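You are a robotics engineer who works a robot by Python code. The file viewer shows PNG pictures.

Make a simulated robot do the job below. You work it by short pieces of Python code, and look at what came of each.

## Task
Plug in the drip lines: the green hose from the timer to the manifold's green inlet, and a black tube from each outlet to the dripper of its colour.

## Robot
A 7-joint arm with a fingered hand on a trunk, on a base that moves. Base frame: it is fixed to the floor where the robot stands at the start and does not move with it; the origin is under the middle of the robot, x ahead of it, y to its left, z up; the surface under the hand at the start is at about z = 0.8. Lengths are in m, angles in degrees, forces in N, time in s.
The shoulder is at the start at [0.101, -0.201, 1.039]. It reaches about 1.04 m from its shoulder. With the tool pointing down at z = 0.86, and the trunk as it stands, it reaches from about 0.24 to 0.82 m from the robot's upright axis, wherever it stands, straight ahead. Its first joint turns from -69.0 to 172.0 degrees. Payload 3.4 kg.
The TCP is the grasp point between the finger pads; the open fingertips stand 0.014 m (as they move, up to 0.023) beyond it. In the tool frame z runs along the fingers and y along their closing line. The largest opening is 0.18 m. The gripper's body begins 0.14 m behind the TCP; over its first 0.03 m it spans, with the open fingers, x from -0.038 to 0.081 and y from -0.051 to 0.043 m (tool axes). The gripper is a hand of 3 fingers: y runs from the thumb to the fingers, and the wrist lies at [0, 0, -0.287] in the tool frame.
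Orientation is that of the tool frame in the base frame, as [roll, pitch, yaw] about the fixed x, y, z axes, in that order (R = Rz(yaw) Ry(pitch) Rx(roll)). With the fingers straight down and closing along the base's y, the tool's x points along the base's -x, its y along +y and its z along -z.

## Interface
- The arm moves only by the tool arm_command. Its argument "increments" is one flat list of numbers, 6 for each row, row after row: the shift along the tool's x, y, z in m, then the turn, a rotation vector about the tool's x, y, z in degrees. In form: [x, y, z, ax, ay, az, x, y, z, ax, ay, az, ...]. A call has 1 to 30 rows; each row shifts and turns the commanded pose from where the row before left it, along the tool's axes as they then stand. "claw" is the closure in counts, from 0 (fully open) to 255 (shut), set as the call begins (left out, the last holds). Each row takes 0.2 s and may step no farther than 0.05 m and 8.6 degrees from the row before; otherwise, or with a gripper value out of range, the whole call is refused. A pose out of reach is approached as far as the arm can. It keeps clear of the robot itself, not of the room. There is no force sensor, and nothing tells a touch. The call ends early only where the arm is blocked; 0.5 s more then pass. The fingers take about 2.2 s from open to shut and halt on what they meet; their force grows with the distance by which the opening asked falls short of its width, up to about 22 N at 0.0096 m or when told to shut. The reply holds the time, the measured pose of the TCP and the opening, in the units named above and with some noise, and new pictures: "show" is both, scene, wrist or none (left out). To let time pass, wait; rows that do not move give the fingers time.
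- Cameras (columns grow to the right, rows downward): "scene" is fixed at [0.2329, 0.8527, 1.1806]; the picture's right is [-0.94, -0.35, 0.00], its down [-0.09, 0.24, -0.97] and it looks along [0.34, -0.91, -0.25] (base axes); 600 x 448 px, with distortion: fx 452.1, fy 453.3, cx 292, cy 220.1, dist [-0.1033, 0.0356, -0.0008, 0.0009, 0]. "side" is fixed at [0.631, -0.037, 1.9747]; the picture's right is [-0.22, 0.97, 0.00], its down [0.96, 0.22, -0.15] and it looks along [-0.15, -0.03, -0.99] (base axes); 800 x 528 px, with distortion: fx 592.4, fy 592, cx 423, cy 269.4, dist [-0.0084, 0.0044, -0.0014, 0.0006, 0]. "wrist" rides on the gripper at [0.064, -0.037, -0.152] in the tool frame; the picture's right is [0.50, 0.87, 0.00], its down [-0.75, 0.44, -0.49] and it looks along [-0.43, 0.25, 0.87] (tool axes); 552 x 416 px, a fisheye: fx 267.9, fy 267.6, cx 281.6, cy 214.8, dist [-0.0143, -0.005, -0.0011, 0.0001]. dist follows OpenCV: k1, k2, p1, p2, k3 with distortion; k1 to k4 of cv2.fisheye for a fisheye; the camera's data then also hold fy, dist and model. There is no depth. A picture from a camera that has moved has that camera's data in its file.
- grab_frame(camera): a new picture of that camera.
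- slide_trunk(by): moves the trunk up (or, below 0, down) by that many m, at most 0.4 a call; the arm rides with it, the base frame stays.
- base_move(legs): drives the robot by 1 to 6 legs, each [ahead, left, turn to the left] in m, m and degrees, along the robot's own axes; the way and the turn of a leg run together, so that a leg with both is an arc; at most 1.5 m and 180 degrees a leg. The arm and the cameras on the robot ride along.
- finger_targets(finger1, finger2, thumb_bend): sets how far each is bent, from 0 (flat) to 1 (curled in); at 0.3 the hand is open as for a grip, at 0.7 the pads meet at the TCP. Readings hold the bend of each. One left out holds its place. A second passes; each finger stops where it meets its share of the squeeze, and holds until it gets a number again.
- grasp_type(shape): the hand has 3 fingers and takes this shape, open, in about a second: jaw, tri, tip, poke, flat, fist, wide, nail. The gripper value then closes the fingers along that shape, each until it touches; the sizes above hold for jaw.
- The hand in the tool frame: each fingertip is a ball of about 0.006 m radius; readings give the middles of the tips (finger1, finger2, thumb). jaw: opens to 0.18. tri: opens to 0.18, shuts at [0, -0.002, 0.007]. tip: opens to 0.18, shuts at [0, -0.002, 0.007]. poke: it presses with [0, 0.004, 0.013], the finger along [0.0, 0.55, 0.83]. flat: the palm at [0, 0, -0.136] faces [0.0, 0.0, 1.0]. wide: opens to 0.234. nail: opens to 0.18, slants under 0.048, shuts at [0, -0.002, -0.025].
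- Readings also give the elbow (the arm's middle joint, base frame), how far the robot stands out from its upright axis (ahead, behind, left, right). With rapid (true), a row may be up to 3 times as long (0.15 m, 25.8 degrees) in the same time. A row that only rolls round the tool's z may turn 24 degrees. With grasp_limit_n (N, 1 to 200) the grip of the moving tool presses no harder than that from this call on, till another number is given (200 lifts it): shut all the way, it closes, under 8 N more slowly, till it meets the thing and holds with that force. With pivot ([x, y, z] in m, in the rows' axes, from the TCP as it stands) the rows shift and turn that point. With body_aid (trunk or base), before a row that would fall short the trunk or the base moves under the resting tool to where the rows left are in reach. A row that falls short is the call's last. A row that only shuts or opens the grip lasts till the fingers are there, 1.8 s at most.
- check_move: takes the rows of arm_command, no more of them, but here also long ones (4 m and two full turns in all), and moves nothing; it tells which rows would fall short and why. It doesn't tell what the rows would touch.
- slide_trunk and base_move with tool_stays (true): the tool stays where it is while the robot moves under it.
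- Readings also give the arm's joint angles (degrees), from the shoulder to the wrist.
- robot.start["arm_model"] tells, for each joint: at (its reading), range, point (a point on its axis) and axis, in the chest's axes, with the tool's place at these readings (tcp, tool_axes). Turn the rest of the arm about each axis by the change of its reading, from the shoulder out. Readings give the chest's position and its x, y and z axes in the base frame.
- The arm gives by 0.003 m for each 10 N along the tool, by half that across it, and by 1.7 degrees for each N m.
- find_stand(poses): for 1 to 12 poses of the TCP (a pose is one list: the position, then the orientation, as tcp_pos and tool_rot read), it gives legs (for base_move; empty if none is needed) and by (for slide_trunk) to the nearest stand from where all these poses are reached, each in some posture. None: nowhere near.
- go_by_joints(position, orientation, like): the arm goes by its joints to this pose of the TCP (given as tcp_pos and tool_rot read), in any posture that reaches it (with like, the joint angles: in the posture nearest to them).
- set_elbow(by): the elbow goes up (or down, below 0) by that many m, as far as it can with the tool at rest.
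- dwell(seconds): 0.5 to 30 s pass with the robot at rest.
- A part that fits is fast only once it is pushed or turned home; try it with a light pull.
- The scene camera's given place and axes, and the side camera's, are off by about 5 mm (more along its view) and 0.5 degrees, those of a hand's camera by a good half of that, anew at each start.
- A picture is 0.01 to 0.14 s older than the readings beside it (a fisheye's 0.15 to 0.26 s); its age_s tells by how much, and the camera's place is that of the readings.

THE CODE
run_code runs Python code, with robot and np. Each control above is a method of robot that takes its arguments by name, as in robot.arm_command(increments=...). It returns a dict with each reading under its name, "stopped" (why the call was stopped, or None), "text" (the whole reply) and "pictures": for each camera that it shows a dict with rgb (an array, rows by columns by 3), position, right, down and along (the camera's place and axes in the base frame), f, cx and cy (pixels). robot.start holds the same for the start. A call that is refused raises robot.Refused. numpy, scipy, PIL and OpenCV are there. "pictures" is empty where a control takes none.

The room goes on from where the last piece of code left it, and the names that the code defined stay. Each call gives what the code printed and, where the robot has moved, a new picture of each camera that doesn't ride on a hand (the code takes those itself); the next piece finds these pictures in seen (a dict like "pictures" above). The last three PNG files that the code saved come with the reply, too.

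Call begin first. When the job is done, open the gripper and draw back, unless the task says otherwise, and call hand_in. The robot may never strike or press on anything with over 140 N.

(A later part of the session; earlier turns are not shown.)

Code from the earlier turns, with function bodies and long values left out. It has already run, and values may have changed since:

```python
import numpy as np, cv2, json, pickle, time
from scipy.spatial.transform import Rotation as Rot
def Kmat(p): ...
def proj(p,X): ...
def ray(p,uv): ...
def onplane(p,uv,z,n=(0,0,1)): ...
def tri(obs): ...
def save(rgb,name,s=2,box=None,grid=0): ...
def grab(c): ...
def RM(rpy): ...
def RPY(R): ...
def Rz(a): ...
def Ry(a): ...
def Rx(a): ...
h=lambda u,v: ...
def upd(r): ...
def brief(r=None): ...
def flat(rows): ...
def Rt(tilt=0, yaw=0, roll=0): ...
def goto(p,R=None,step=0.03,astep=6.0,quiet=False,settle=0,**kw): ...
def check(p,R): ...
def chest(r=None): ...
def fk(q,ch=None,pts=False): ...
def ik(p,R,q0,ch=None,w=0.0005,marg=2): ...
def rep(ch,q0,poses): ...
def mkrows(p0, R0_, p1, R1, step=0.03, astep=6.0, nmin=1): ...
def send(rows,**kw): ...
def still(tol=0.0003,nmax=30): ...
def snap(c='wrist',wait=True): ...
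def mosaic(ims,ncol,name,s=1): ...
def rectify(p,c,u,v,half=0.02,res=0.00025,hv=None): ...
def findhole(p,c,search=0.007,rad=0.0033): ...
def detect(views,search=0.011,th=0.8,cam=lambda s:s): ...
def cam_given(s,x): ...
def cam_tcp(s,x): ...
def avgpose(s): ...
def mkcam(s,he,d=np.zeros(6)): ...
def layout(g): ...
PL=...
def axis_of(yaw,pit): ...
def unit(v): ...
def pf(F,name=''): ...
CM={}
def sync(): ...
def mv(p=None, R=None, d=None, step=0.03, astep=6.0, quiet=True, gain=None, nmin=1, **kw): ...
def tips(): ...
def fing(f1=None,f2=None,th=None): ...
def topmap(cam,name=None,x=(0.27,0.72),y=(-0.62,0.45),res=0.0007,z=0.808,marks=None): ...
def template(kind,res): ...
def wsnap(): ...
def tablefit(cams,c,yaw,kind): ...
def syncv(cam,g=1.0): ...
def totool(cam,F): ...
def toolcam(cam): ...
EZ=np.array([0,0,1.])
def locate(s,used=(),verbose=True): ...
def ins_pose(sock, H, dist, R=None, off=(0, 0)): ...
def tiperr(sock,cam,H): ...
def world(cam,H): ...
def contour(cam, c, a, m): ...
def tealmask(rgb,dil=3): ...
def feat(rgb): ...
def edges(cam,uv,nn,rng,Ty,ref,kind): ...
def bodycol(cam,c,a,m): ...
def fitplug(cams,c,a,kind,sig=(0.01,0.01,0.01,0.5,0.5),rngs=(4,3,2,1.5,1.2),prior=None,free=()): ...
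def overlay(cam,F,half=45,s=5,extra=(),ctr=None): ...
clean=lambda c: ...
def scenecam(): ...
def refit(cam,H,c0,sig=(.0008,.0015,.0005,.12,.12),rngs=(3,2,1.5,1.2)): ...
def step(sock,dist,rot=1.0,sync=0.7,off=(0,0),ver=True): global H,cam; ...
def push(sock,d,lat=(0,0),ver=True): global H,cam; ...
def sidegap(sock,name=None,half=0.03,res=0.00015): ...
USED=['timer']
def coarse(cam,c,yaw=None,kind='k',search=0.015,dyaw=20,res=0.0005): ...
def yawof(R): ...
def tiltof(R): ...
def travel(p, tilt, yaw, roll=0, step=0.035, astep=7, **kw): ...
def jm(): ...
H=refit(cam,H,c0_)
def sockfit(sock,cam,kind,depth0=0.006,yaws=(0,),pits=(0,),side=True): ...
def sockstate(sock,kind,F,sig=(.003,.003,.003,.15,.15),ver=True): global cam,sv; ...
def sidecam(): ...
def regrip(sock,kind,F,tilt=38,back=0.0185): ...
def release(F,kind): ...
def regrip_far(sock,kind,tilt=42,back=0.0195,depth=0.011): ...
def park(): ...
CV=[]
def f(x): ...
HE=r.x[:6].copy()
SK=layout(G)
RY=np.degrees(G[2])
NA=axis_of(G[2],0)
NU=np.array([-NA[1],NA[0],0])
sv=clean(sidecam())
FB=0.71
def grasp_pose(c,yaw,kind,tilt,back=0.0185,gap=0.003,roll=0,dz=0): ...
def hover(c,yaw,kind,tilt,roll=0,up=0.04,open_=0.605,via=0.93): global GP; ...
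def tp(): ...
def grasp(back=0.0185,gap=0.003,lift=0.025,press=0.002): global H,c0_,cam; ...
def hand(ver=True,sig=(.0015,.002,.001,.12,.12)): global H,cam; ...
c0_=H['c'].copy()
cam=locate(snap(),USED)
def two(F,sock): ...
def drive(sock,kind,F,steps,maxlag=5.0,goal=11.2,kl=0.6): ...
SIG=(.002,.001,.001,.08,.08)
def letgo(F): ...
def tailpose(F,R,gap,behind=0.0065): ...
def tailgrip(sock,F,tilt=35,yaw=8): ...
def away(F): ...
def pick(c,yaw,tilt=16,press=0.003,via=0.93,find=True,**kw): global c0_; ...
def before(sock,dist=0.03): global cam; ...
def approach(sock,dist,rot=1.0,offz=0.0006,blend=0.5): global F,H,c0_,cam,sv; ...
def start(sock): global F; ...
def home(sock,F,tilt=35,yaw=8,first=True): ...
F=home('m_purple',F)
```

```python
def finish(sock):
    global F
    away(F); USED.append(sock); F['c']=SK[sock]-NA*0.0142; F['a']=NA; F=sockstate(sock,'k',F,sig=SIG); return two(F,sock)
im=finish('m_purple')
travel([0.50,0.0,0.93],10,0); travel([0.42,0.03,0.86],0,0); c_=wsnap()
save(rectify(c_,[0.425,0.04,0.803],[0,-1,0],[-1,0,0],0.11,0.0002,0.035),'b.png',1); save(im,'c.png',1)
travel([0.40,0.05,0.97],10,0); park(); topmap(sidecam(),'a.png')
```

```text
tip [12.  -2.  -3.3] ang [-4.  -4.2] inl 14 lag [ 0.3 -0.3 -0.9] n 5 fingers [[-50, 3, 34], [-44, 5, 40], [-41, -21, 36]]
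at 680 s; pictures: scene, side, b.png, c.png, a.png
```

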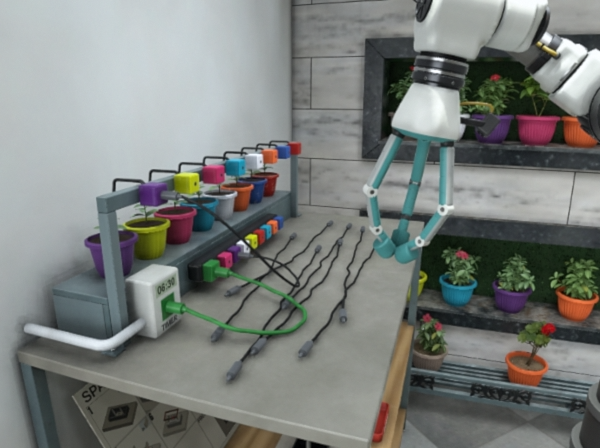

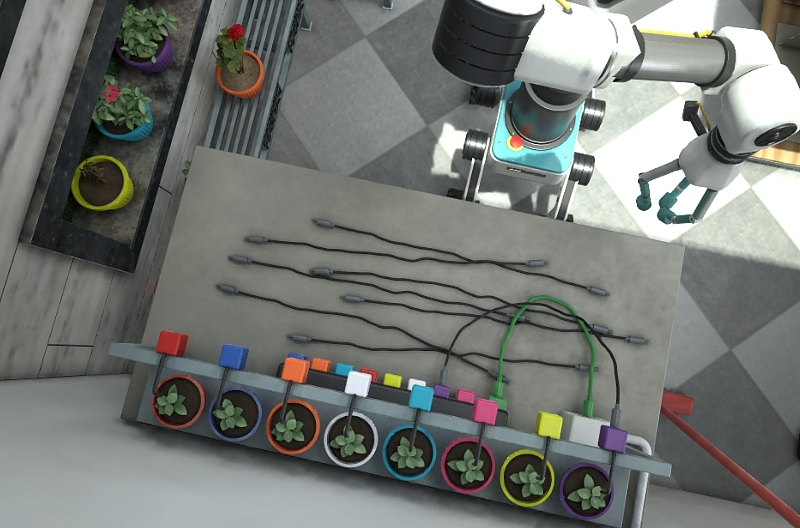

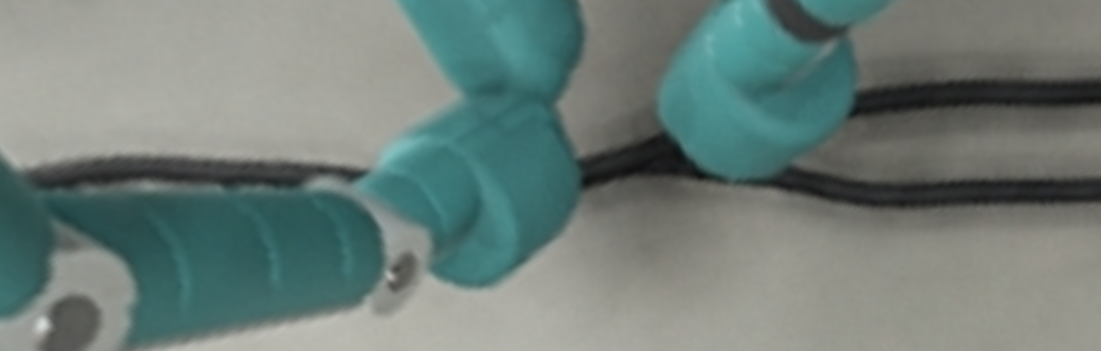

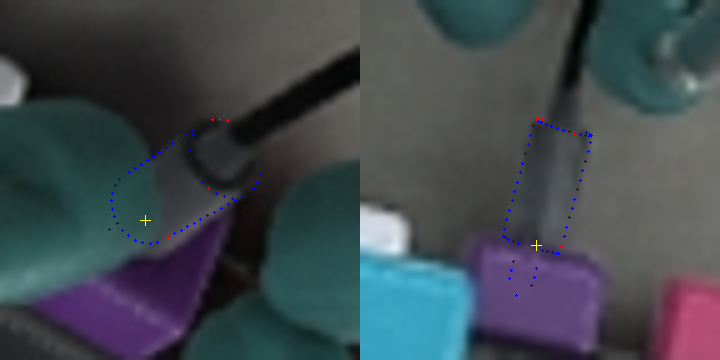

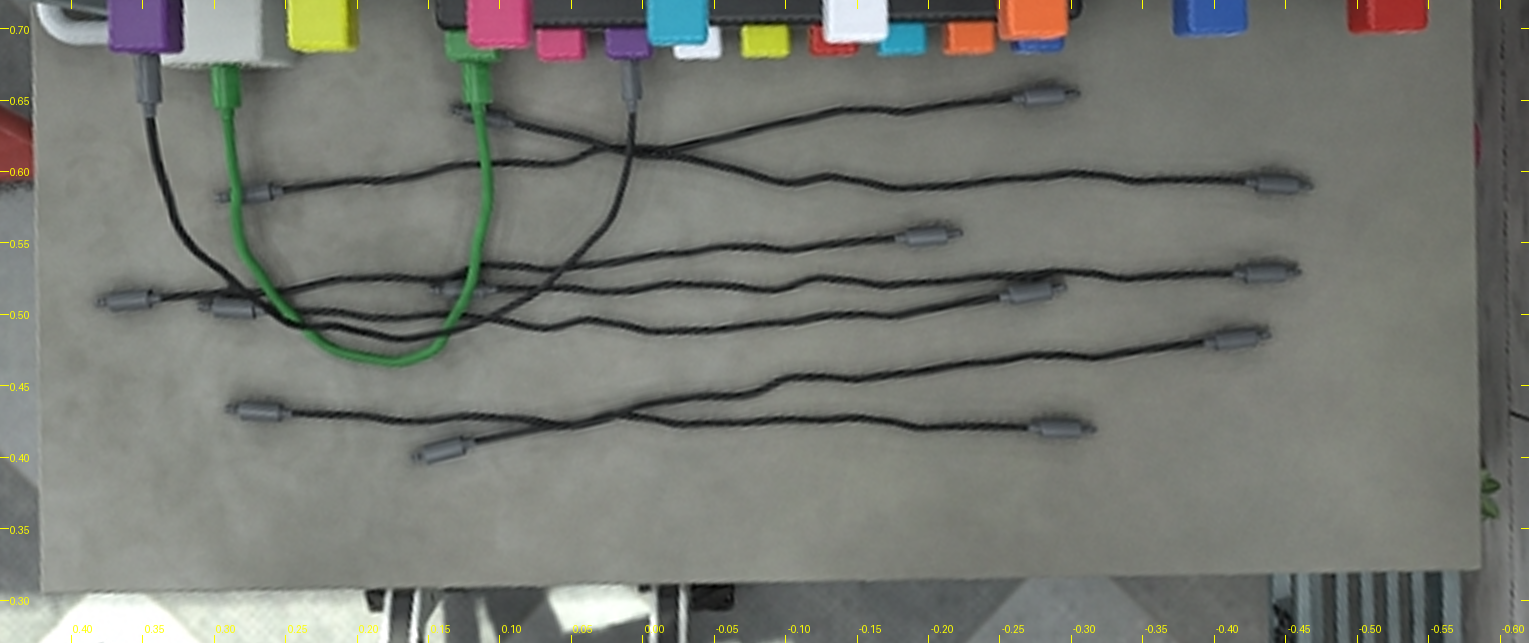

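```python
sv=sidecam(); s_=scenecam()
save(s_['rgb'],'a.png',4,(130,170,420,370),grid=20)
g=cv2.GaussianBlur(s_['rgb'].astype(np.float32).max(2),(3,3),0.6)
for q in [(0.62,0.342),(0.58,0.328),(0.55,0.31),(0.52,0.272),(0.494,0.243),(0.483,0.18),(0.49,0.125),(0.505,0.085),(0.53,0.05),(0.57,0.02),(0.61,0.007)]:
    o=sv['position']; v=np.array([q[0],q[1],0.808])-o; zs=np.arange(0.80,1.05,0.002); P=o+v*((zs-o[2])/v[2])[:,None]; uv=proj(s_,P).astype(np.float32)
    val=cv2.remap(g,uv[None,:,0],uv[None,:,1],cv2.INTER_LINEAR)[0]
    mins=[i for i in range(1,len(zs)-1) if val[i]<=val[i-1] and val[i]<val[i+1] and val[i]<70]
    print(q,[tuple(P[i].round(3).tolist()) for i in mins])
save(rectify(clean(mkcam(CV[3],HE)),[0.425,0.04,0.803],[0,-1,0],[-1,0,0],0.11,0.0002,0.035),'b.png',1)
```

```text
(0.62, 0.342) [(0.62, 0.33, 0.844), (0.621, 0.314, 0.894), (0.621, 0.304, 0.924), (0.622, 0.29, 0.966), (0.623, 0.275, 1.014), (0.623, 0.273, 1.018), (0.623, 0.271, 1.026)]
(0.58, 0.328) [(0.584, 0.298, 0.904), (0.586, 0.286, 0.942), (0.587, 0.283, 0.952), (0.588, 0.271, 0.988), (0.589, 0.265, 1.01), (0.59, 0.259, 1.028), (0.591, 0.256, 1.038)]
(0.55, 0.31) [(0.561, 0.265, 0.96), (0.562, 0.262, 0.968), (0.563, 0.257, 0.986)]
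(0.52, 0.272) [(0.527, 0.252, 0.882), (0.533, 0.236, 0.944), (0.537, 0.227, 0.978), (0.538, 0.225, 0.986), (0.541, 0.216, 1.02), (0.543, 0.211, 1.038)]
(0.494, 0.243) [(0.494, 0.244, 0.804), (0.497, 0.236, 0.836), (0.506, 0.218, 0.91), (0.512, 0.207, 0.958), (0.516, 0.199, 0.992), (0.521, 0.19, 1.028)]
(0.483, 0.18) [(0.485, 0.177, 0.822), (0.488, 0.173, 0.846), (0.489, 0.171, 0.856), (0.491, 0.169, 0.866), (0.496, 0.162, 0.906), (0.5, 0.155, 0.94), (0.506, 0.148, 0.982)]
(0.49, 0.125) [(0.49, 0.125, 0.81), (0.493, 0.121, 0.834), (0.494, 0.12, 0.844), (0.496, 0.118, 0.858), (0.51, 0.102, 0.972)]
(0.505, 0.085) [(0.506, 0.084, 0.816), (0.507, 0.083, 0.828), (0.509, 0.081, 0.842), (0.522, 0.069, 0.964)]
(0.53, 0.05) [(0.53, 0.05, 0.808), (0.535, 0.046, 0.862), (0.539, 0.043, 0.906), (0.543, 0.039, 0.954)]
(0.57, 0.02) [(0.57, 0.02, 0.812), (0.572, 0.019, 0.836)]
(0.61, 0.007) [(0.61, 0.007, 0.806), (0.611, 0.006, 0.832), (0.611, 0.004, 0.878), (0.612, 0.003, 0.926), (0.613, 0.002, 0.936), (0.614, 0.0, 0.982), (0.615, -0.001, 1.028)]
at 680 s; pictures: a.png, b.png
```

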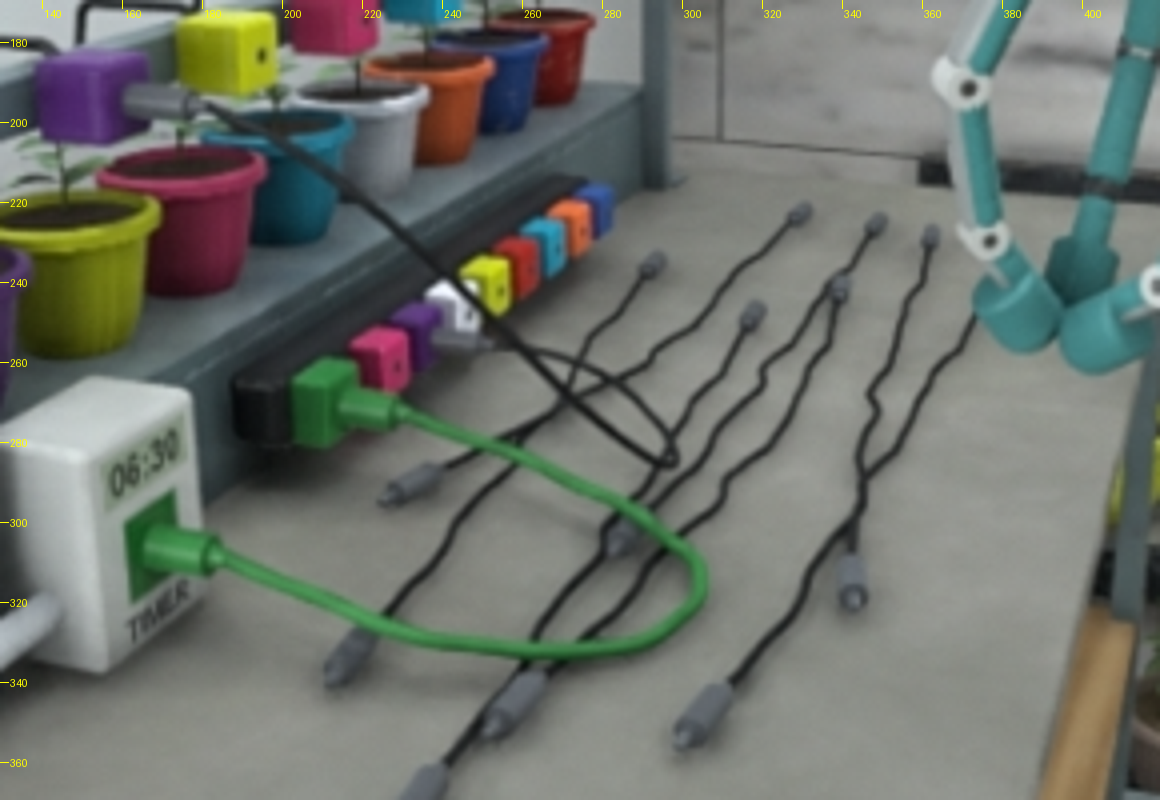

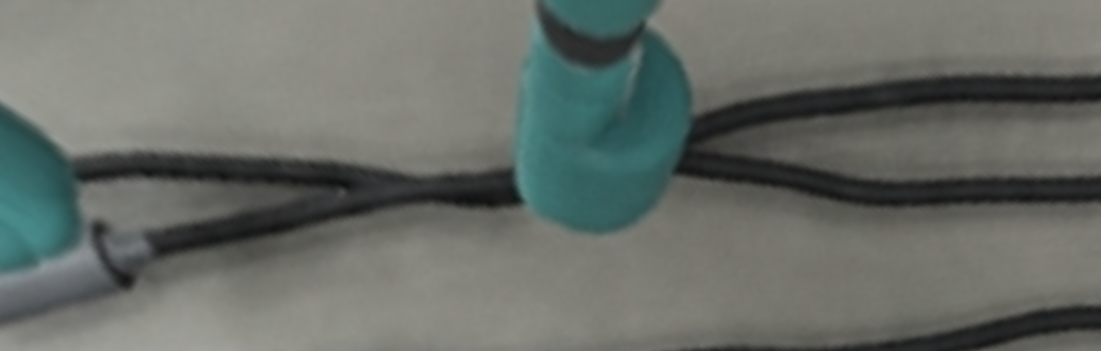

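```python
def tailpose(F,R,gap,behind=0.0065):
    m=PL['k']; Pg=F['c']-F['a']*(m['L']/2+behind)
    return Pg-R@np.array([-0.002,0.0028-0.0035-0.006-gap,0.0095])
import inspect
pick([0.405,0.14],103,open_=0.61)
travel([0.36,0.2,0.90],16,90,step=0.025); hand()
travel([0.35,0.30,1.08],16,70,step=0.025); hand()
topmap(sidecam(),'b.png')
```

```text
side 0.070 [0.4045 0.14   0.8055] 105.0
hover c [0.4044 0.139  0.8055] yaw 106.0 pit 0.5 sd [0.09 0.15 0.2 ] [0.3 0.4] inl 47
score 0.075 shift [-0.1 -1.   0. ] J (array([ 104.3,   37.3, -105.3,  123.9,   96.2,  -62.9, -111.5]), np.float64(20.099999999999994)) elbow [0.283, -0.2777, 1.2111]
down lag [-0.5 -0.5 -0.8]
in tool [ -4.7 -12.1  12.3] [-0.964  0.022  0.264] inl 25 tips [4.2, 2.0, 6.1, -4.7, 0.8, 6.3, -0.1, -26.7, 6.8]
press lag [ 0.9 -0.1  2.5] [4.2, 2.0, 6.1, -4.7, 0.8, 6.3, 0.3, -25.6, 7.1]
closed c [-0.0048 -0.0082  0.0116] yaw 179.1 pit 15.4 sd [0.43 0.18 0.89] [0.5 0.7] inl 17
lag [1.3 0.7 3.5] tips [3.8, 2.2, 5.8, -4.7, 1.5, 6.3, 0.0, -19.5, 9.9]
lifted c [-0.0045 -0.0079  0.0117] yaw 179.2 pit 11.2 sd [0.42 0.17 0.89] [0.4 0.6] inl 22
tips [5.1, 1.6, 5.9, -4.5, 2.4, 5.8, 0.4, -19.3, 11.3] [0.71, 0.71, 0.68]
span 21.3
H [-4.2 -8.5 12.4] 177.0 11.2 inl 21 [5.1, 1.6, 5.9, -4.5, 2.4, 5.8, 0.4, -19.3, 11.3] Jm 15
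H [-3.9 -8.7 12.2] 175.7 10.1 inl 20 [5.1, 1.6, 5.9, -4.5, 2.4, 5.8, -0.1, -20.4, 11.2] Jm 28
at 708 s; pictures: scene, side, a.png, b.png
```

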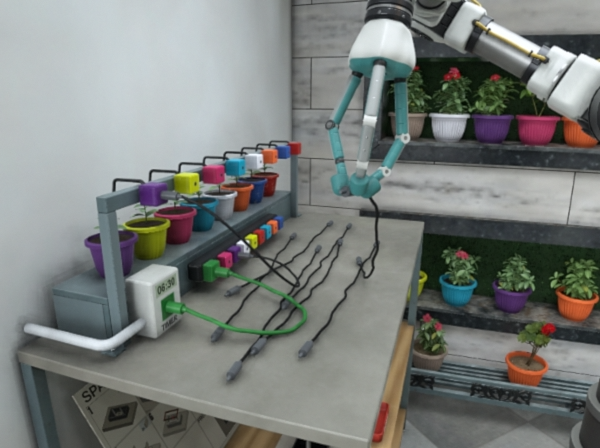

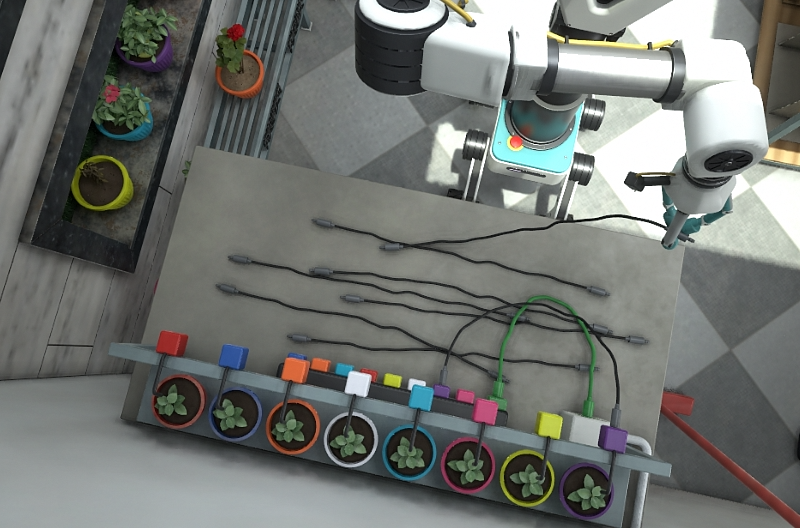

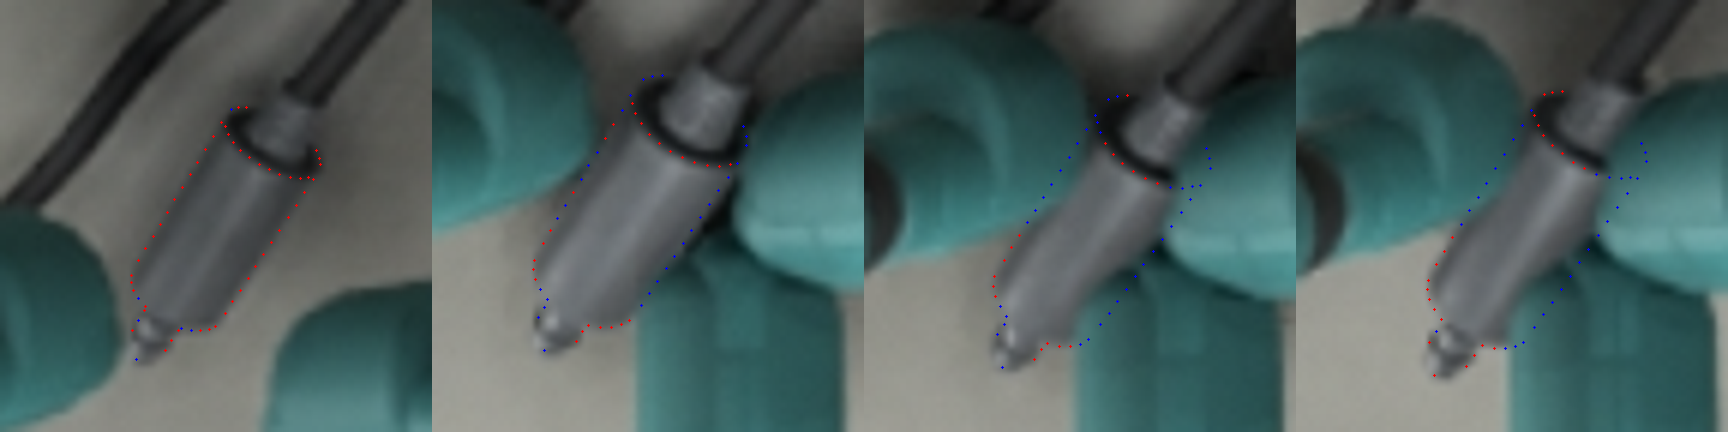

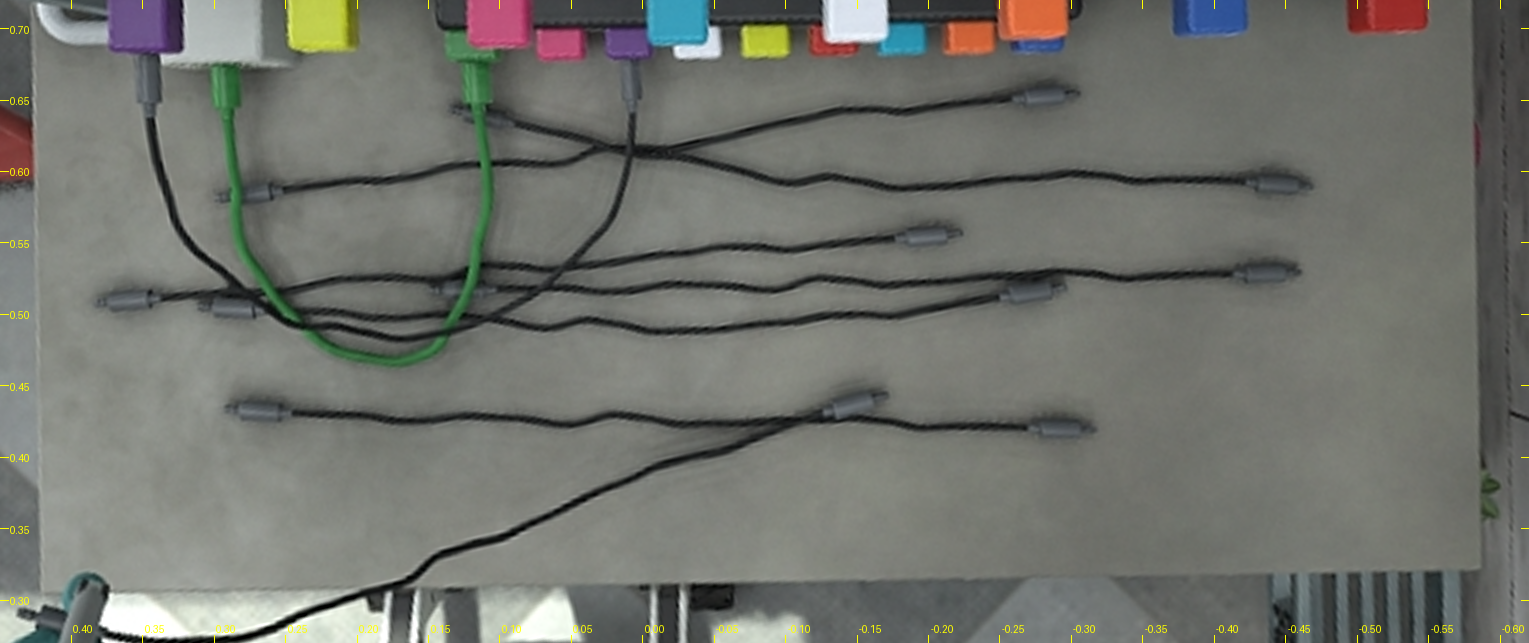

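```python
travel([0.31,0.42,1.11],16,60,step=0.02); hand()
topmap(sidecam(),'b.png',res=0.001)
travel([0.45,0.28,1.10],16,25,step=0.025)
travel([0.57,0.18,1.06],14,0,step=0.025)
before('d_yellow'); start('d_yellow')
```

```text
H [-4.3 -9.1 11.6] 175.8 7.3 inl 18 [5.1, 1.6, 5.9, -4.5, 2.4, 5.8, -0.1, -20.4, 11.2] Jm 19
H [-4.  -8.3 12. ] 179.3 9.6 inl 17 [5.1, 1.6, 5.9, -4.5, 2.4, 5.8, -0.1, -20.4, 11.2] Jm 35
H [-3.9 -8.  11.7] 180.3 9.1 inl 18 [5.1, 1.6, 5.9, -4.5, 2.4, 5.8, -0.1, -20.4, 11.2] Jm 30
before (array([-30.4901,  -1.026 ,   0.8754]), array([-0.9155,  0.6227])) 4
d 12 H [-3.4 -8.8 11.8] 180.4 6.6 inl 14 tip [-12.7  -0.2   0.9] [-0.   2.4] | two [-12.6  -0.1   0.7] [0.1 2.3] inl 12 lag [-0.2  0.6 -0.7] n 3
d 5 H [-3.8 -8.9 11.9] 178.3 3.3 inl 10 tip [-4.6  0.9  1.9] [2.  4.6] | two [-4.2  2.2  1.7] [6.8 6.8] inl 15 lag [ 0.2  0.2 -0.2] n 3
d 4 H [-3.4 -9.4 12.4] 175.2 3.5 inl 15 tip [-4.1 -0.2 -0. ] [5.1 4.3] | two [-3.6  0.1 -0.1] [5.5 5.6] inl 15 lag [-0.  -0.4 -0.1] n 3
corr [ 0.9 -0.1  0.6]
tip [ 1.2 -0.2 -0.3] ang [6.1 5.7] inl 13 lag [ 0.6 -0.2 -0.1] n 2 fingers [[-9, 9, 8], [-1, 9, 8], [-5, -12, 2]]
tip [ 2.6 -0.1  0.3] ang [7.  6.5] inl 16 lag [-0.1 -0.2  0. ] n 2 fingers [[-10, 9, 8], [-2, 10, 8], [-5, -11, 2]]
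tip [ 3.8 -0.1  0.3] ang [6.5 8.5] inl 18 lag [-1.8 -0.1 -0. ] n 2 fingers [[-11, 9, 9], [-2, 9, 10], [-5, -12, 3]]
tip [ 3.1 -0.4  1.7] ang [7.7 9.6] inl 14 lag [-2.6 -0.3 -0.2] n 2 fingers [[-10, 9, 8], [0, 10, 9], [-4, -12, 1]]
at 736 s; pictures: scene, side, b.png, a.png
```

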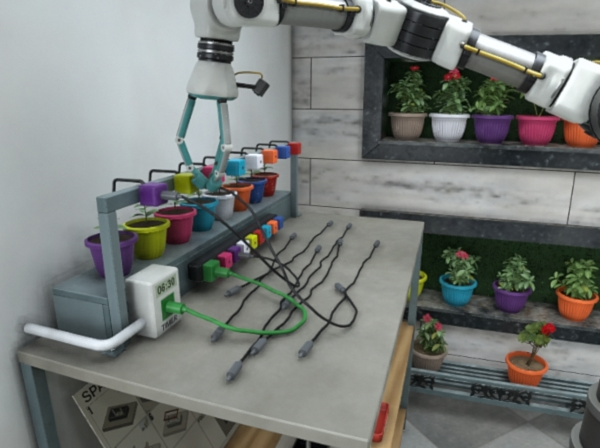

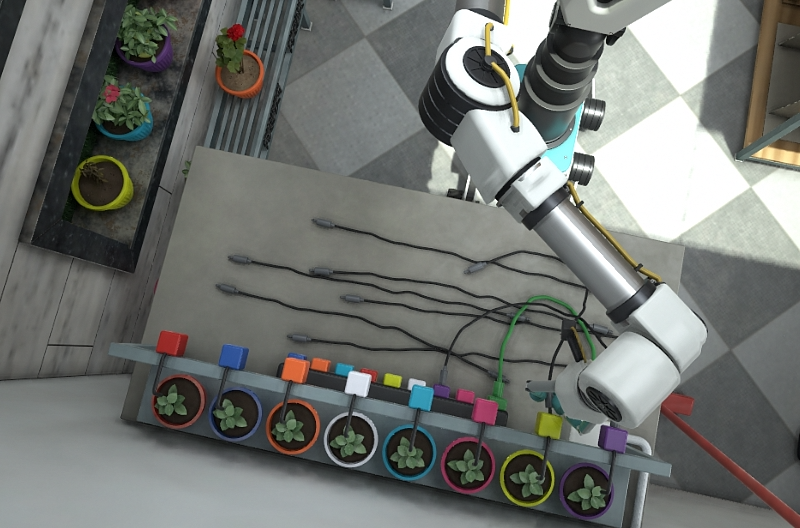

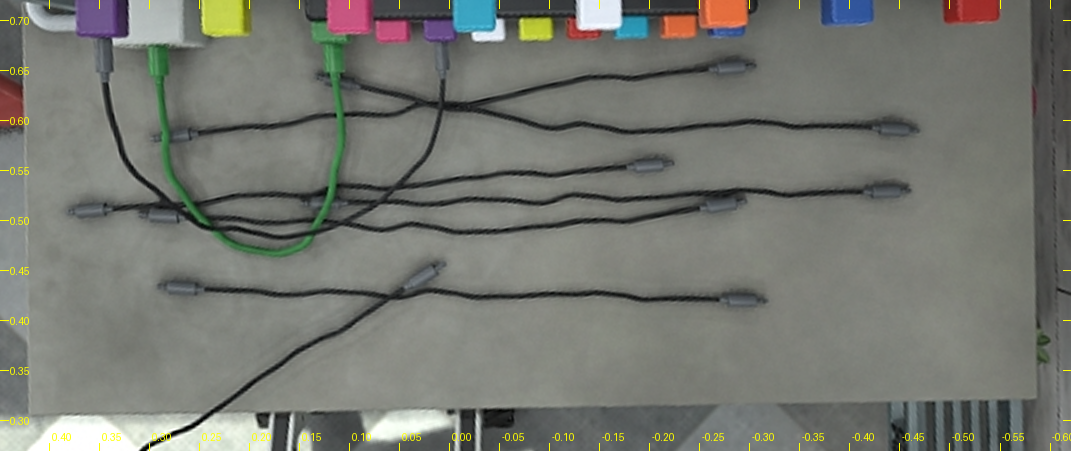

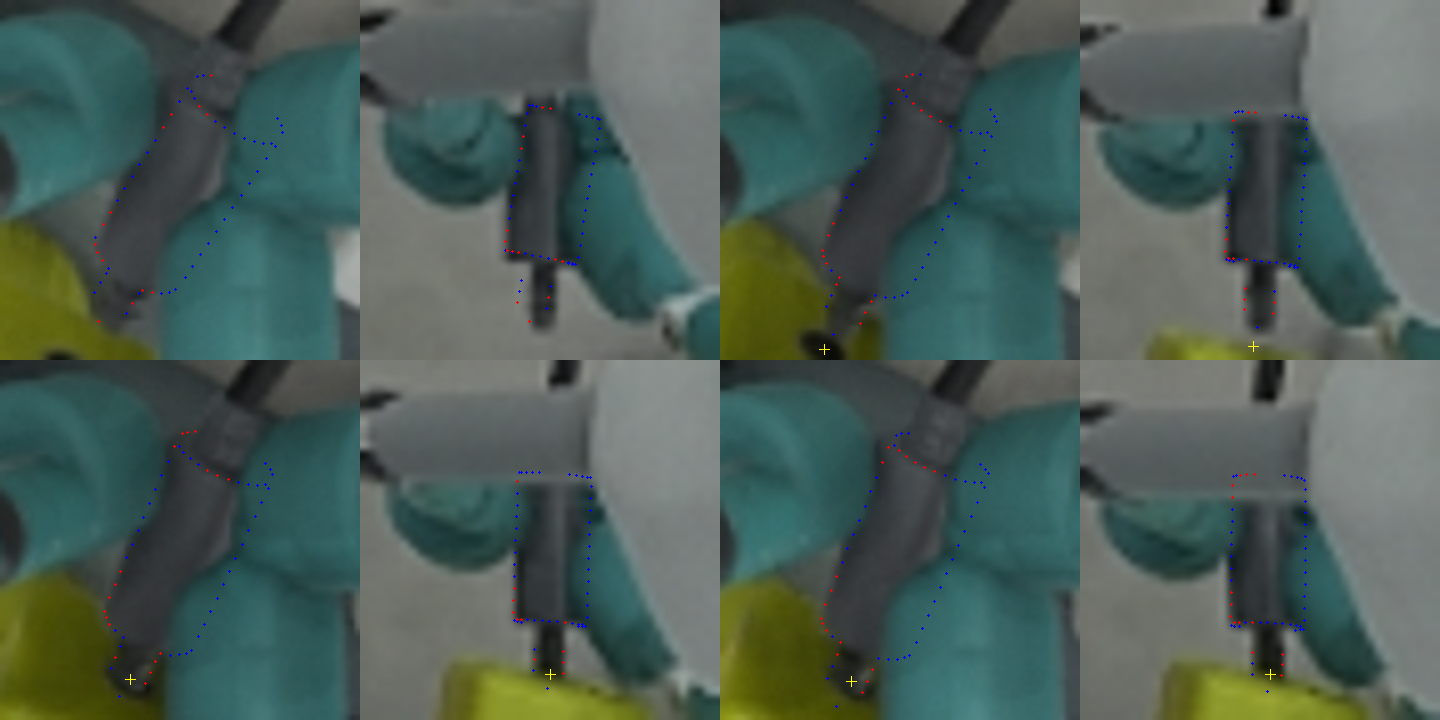

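```python
def square(sock,F,dtilt=0,gain=1.0,fwd=0.0):
    # pinch point is moved so that the plug lies on the socket's axis; the hand also turns by the plug's yaw and leans back by dtilt
    t=tips(); pin=((t[0]+t[1])/2+t[2])/2; P=CM['p']+CM['R']@pin; mouth=SK[sock]
    L=np.linalg.norm(P-mouth); ya,pi_=np.radians(F['ang']*gain)
    P2=P+NU*L*ya+EZ*L*pi_+NA*fwd
    R=Rz(-np.degrees(ya))@Rot.from_rotvec(-NU*np.radians(dtilt)).as_matrix()@CM['R']
    mv(P2-R@pin,R,step=0.0015,astep=1.5,gain=0)
    G_=dict(F); a=axis_of(np.radians(RY+F['ang'][0]*(1-gain)),np.radians(F['ang'][1]*(1-gain))); G_['a']=a; G_['c']=mouth+a*(F['tip'][0]/1000-0.0257)
    return sockstate(sock,'k',G_,sig=(.002,.0012,.0012,.1,.1))
print(tiltof(CM['R']),yawof(CM['R']))
F=square('d_yellow',F,6,0.5,-0.0008); ims=[two(F,'d_yellow')]
F=square('d_yellow',F,6,0.7); ims.append(two(F,'d_yellow')); print(tiltof(CM['R']),yawof(CM['R']))
mosaic(ims,2,'a.png')
```

```text
7.865150090248966 1.263003007059987
tip [ 4.  -0.1  0.6] ang [5.1 5.5] inl 11 lag [-1.9  0.7 -0.4] n 2 fingers [[-11, 10, 7], [-2, 10, 10], [-4, -11, 2]]
tip [4.4 0.7 0.9] ang [3.7 1.3] inl 10 lag [-1.3  0.8 -0.1] n 2 fingers [[-11, 10, 6], [-2, 10, 10], [-4, -11, 2]]
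19.85331738529231 -6.2333205096169415
at 741 s; pictures: scene, side, a.png
```

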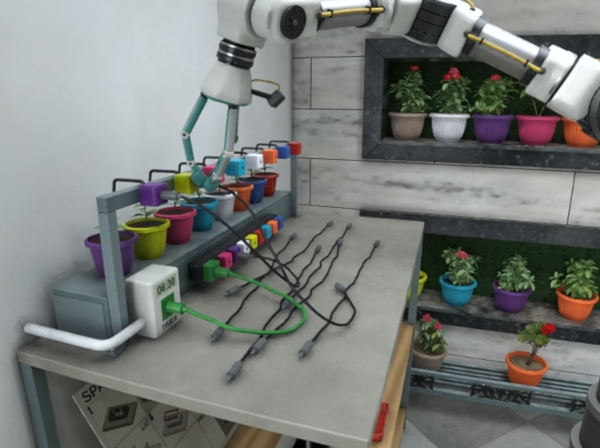

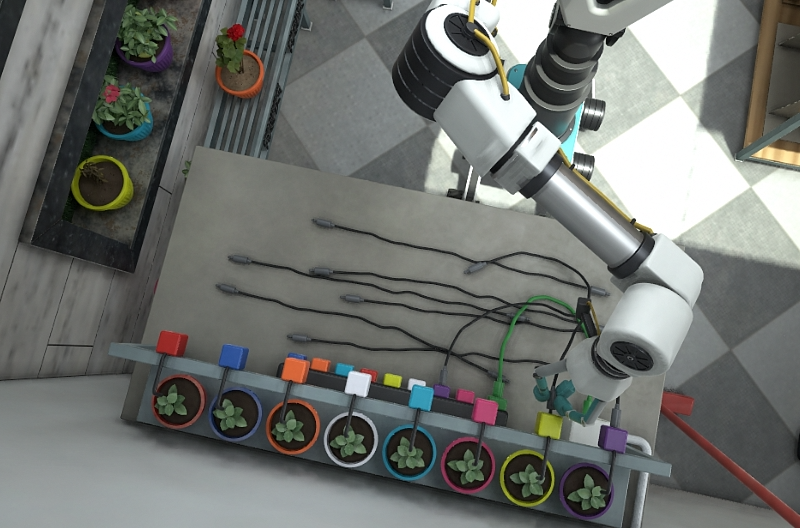

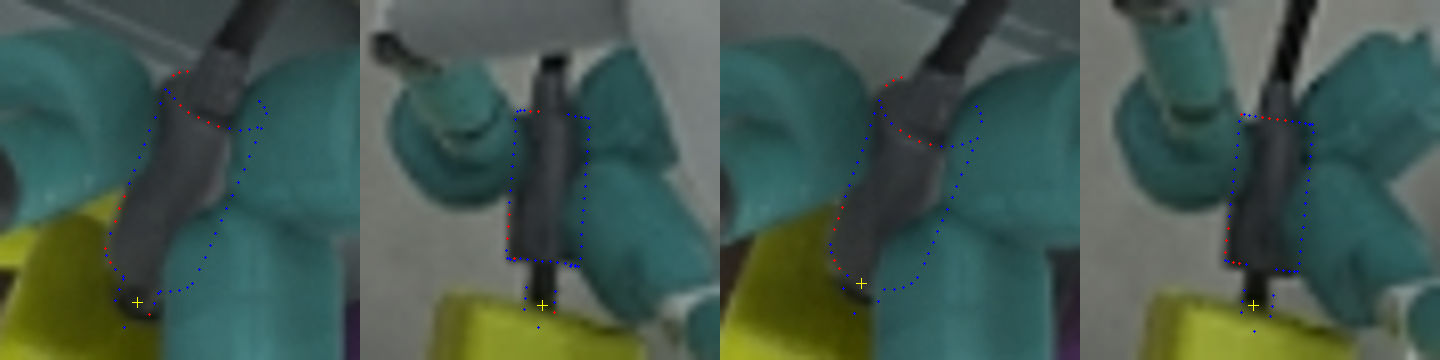

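```python
F=square('d_yellow',F,4,0.5)
F,ims=drive('d_yellow','k',F,[0.0015]*4,maxlag=2.4,goal=7,kl=0.2)
save(ims[-1],'c.png',1)
if F['tip'][0]>5.3: F=home('d_yellow',F)
```

```text
tip [4.3 0.6 1.1] ang [2.2 2.1] inl 11 lag [-1.3  0.6 -0.7] n 3 fingers [[-11, 10, 5], [-3, 8, 10], [-3, -11, 2]]
tip [6.1 0.8 0. ] ang [3.  1.3] inl 13 lag [-2.   0.2  0.5] n 3 fingers [[-12, 10, 7], [-4, 8, 12], [-5, -11, 4]]
tip [ 6.7  1.  -0.6] ang [3.5 1.8] inl 12 lag [-2.8  0.3  0.2] n 3 fingers [[-11, 11, 8], [-5, 9, 13], [-5, -11, 5]]
tip [6.6 0.9 0.6] ang [1.  4.8] inl 26 lag [ 0.3  0.1 -0.5] n 3 fingers [[-5, 16, 9], [5, 16, 11], [-6, -12, 9]]
tip [6.3 0.  1.1] ang [-1.7  5.3] inl 34 lag [ 0.1  0.9 -0.7] n 2 fingers [[-29, 12, 0], [-20, 16, 3], [-20, -14, 0]]
tip [ 5.4 -1.5 -0.8] ang [-8.1  5.8] inl 15 lag [ 0.3 -0.4  0.1] n 3 fingers [[-29, 4, 3], [-22, 4, 7], [-20, -9, 3]]
tip [ 5.5 -0.7 -1.3] ang [-7.8  7.8] inl 18 lag [-1.4 -0.3  0.3] n 3 fingers [[-29, 4, 5], [-21, 3, 10], [-20, -9, 5]]
tip [ 5.7  0.5 -2.3] ang [-5.8  7.7] inl 19 lag [-3.  -0.3  0.4] n 3 fingers [[-28, 4, 6], [-20, 4, 11], [-20, -9, 7]]
tip [ 5.9  0.7 -2.7] ang [-6.   8.3] inl 19 lag [-4.4 -0.4  0.3] n 3 fingers [[-28, 4, 6], [-21, 3, 11], [-19, -10, 8]]
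tip [ 5.9  0.5 -2.7] ang [-6.8  9.4] inl 19 lag [-5.7 -0.2 -0.1] n 3 fingers [[-28, 3, 6], [-20, 3, 12], [-18, -10, 8]]
tip [ 6.   0.7 -2.8] ang [-6.1  9. ] inl 17 lag [-6.6 -0.1 -0. ] n 3 fingers [[-27, 3, 5], [-20, 4, 11], [-17, -9, 7]]
tip [ 6.1  0.7 -2.9] ang [-5.9  9.1] inl 17 lag [-8.4 -0.2 -0.2] n 3 fingers [[-27, 3, 5], [-20, 4, 10], [-17, -9, 7]]
at 769 s; pictures: scene, side, c.png, a.png, b.png
```

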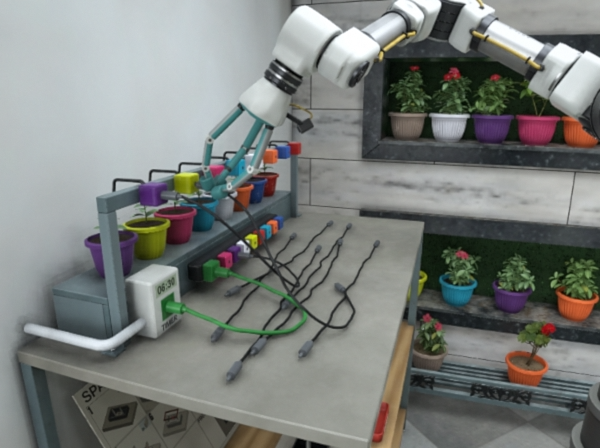

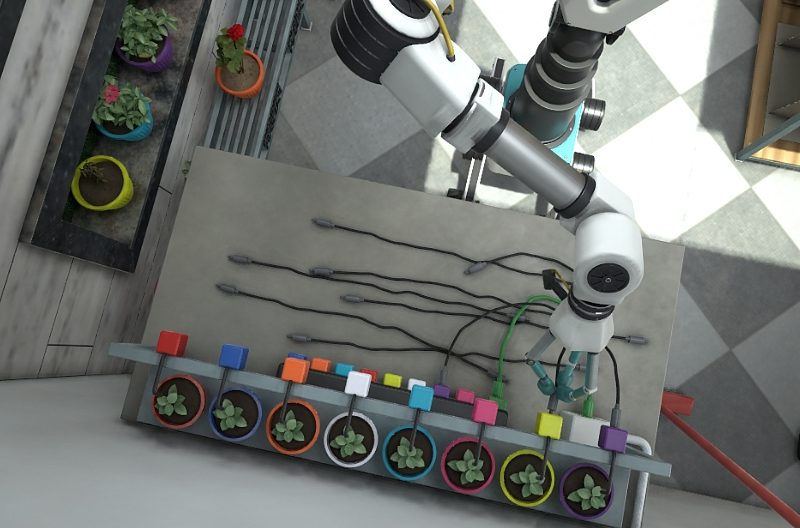

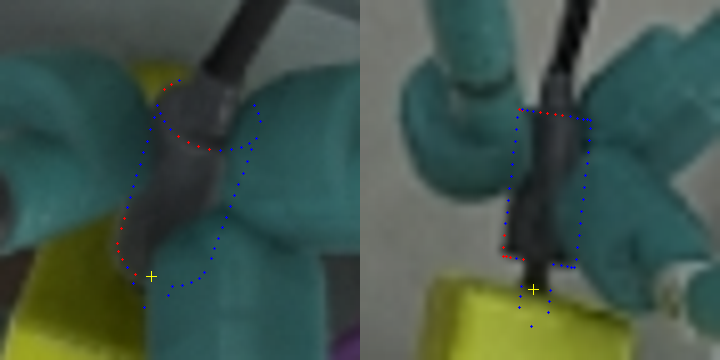

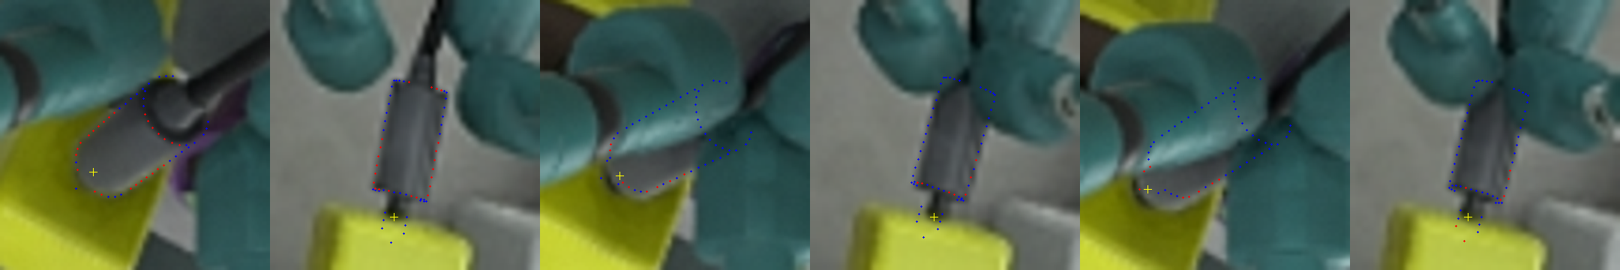

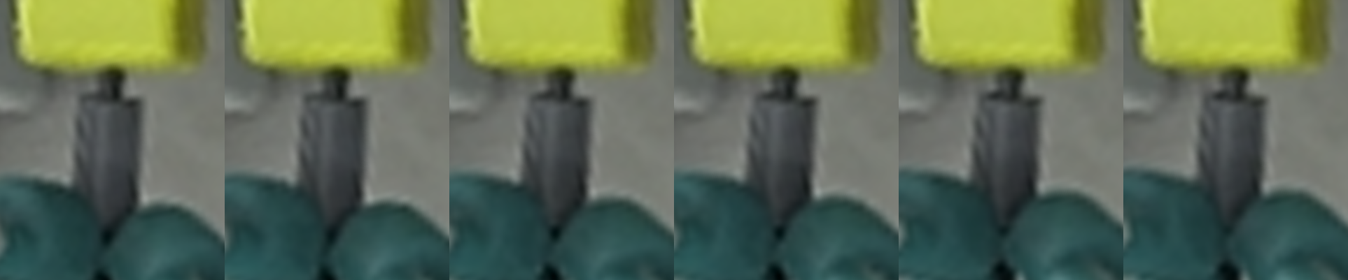

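```python
def tailpose(F,R,gap,behind=0.0068,tz=0.0058):
    m=PL['k']; Pg=F['c']-F['a']*(m['L']/2+behind)
    return Pg-R@np.array([-0.002,0.0028-0.0035-0.006-gap,0.0075])+[0,0,tz-0.0075]
def cradle(sock,F,tilt=35,yaw=8):
    R=Rt(tilt,RY+yaw); mv(tailpose(F,R,0.006),R,step=0.004,astep=3,gain=0)
    F=sockstate(sock,'k',F,sig=SIG); syncv(cam); ims=[two(F,sock)]
    if F['tip'][0]<3.5 or abs(F['ang']).max()>14 or F['inl']<15: save(ims[0],'a.png',1.5); raise RuntimeError('check by eye')
    mv(tailpose(F,R,0.0005)+NU*np.clip(F['ang'][0],-4,4)*0.0003,R,step=0.003,gain=0); fing(th=0.675); mv(d=-NU*0.0022,nmin=2,gain=0); fing(th=FB); mv(d=-NU*0.001,nmin=2,gain=0)
    F=sockstate(sock,'k',F,sig=SIG); ims.append(two(F,sock))
    for i in range(2):
        if abs(F['ang']).max()<3: break
        lat=np.clip(F['ang']-[0,0.8],-6,6)*0.00055; mv(d=NU*lat[0]+EZ*lat[1],nmin=3,gain=0); F=sockstate(sock,'k',F,sig=SIG)
    return F,ims
def shove(sock,F,ims):
    im2=[]
    for i in range(11):
        mv(d=NA*0.002+F['lag']/1000*[0,0.2,0.2],nmin=2,gain=0); G_=dict(F); G_['c']=F['c']+NA*0.001; F=sockstate(sock,'k',G_,sig=SIG); im2.append(sidegap(sock))
        if F['lag'][0]<-7.0 or (abs(F['ang']).max()>8 and F['lag'][0]<-3) or (F['tip'][0]>10.8 and F['lag'][0]<-5.5): break
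    ims.append(two(F,sock)); mosaic(ims,3,'a.png',0.75); mosaic(im2[-6:],6,'b.png',0.7); print('SEATED' if F['tip'][0]>10.8 else 'NOT SEATED'); return F
def home(sock,F,first=True):
    if first: letgo(F); F=sockstate(sock,'k',F,sig=SIG)
    F,ims=cradle(sock,F); return shove(sock,F,ims)
F['lag']=F['lag']+[-1,0,0]
F=home('d_yellow',F)
```

```text
tip [ 5.7 -1.3 -2.2] ang [-9.8 11.2] inl 20 lag [ 0.3 -0.8 -0. ] n 3 fingers [[-25, -1, 9], [-16, 4, 13], [-11, -26, 7]]
tip [ 5.5 -1.2 -0.8] ang [-5.2 16.1] inl 24 lag [-0.3 -1.1  0.1] n 2 fingers [[-31, 14, 1], [-22, 18, 5], [-19, -11, -1]]
Traceback (most recent call last):
  File "code78", line 24, in <module>
    F=home('d_yellow',F)
  File "code78", line 22, in home
    F,ims=cradle(sock,F); return shove(sock,F,ims)
          ~~~~~~^^^^^^^^
  File "code78", line 7, in cradle
    if F['tip'][0]<3.5 or abs(F['ang']).max()>14 or F['inl']<15: save(ims[0],'a.png',1.5); raise RuntimeError('check by eye')
                                                                                           ^^^^^^^^^^^^^^^^^^^^^^^^^^^^^^^^^^
RuntimeError: check by eye
at 777 s; pictures: scene, side, a.png
```

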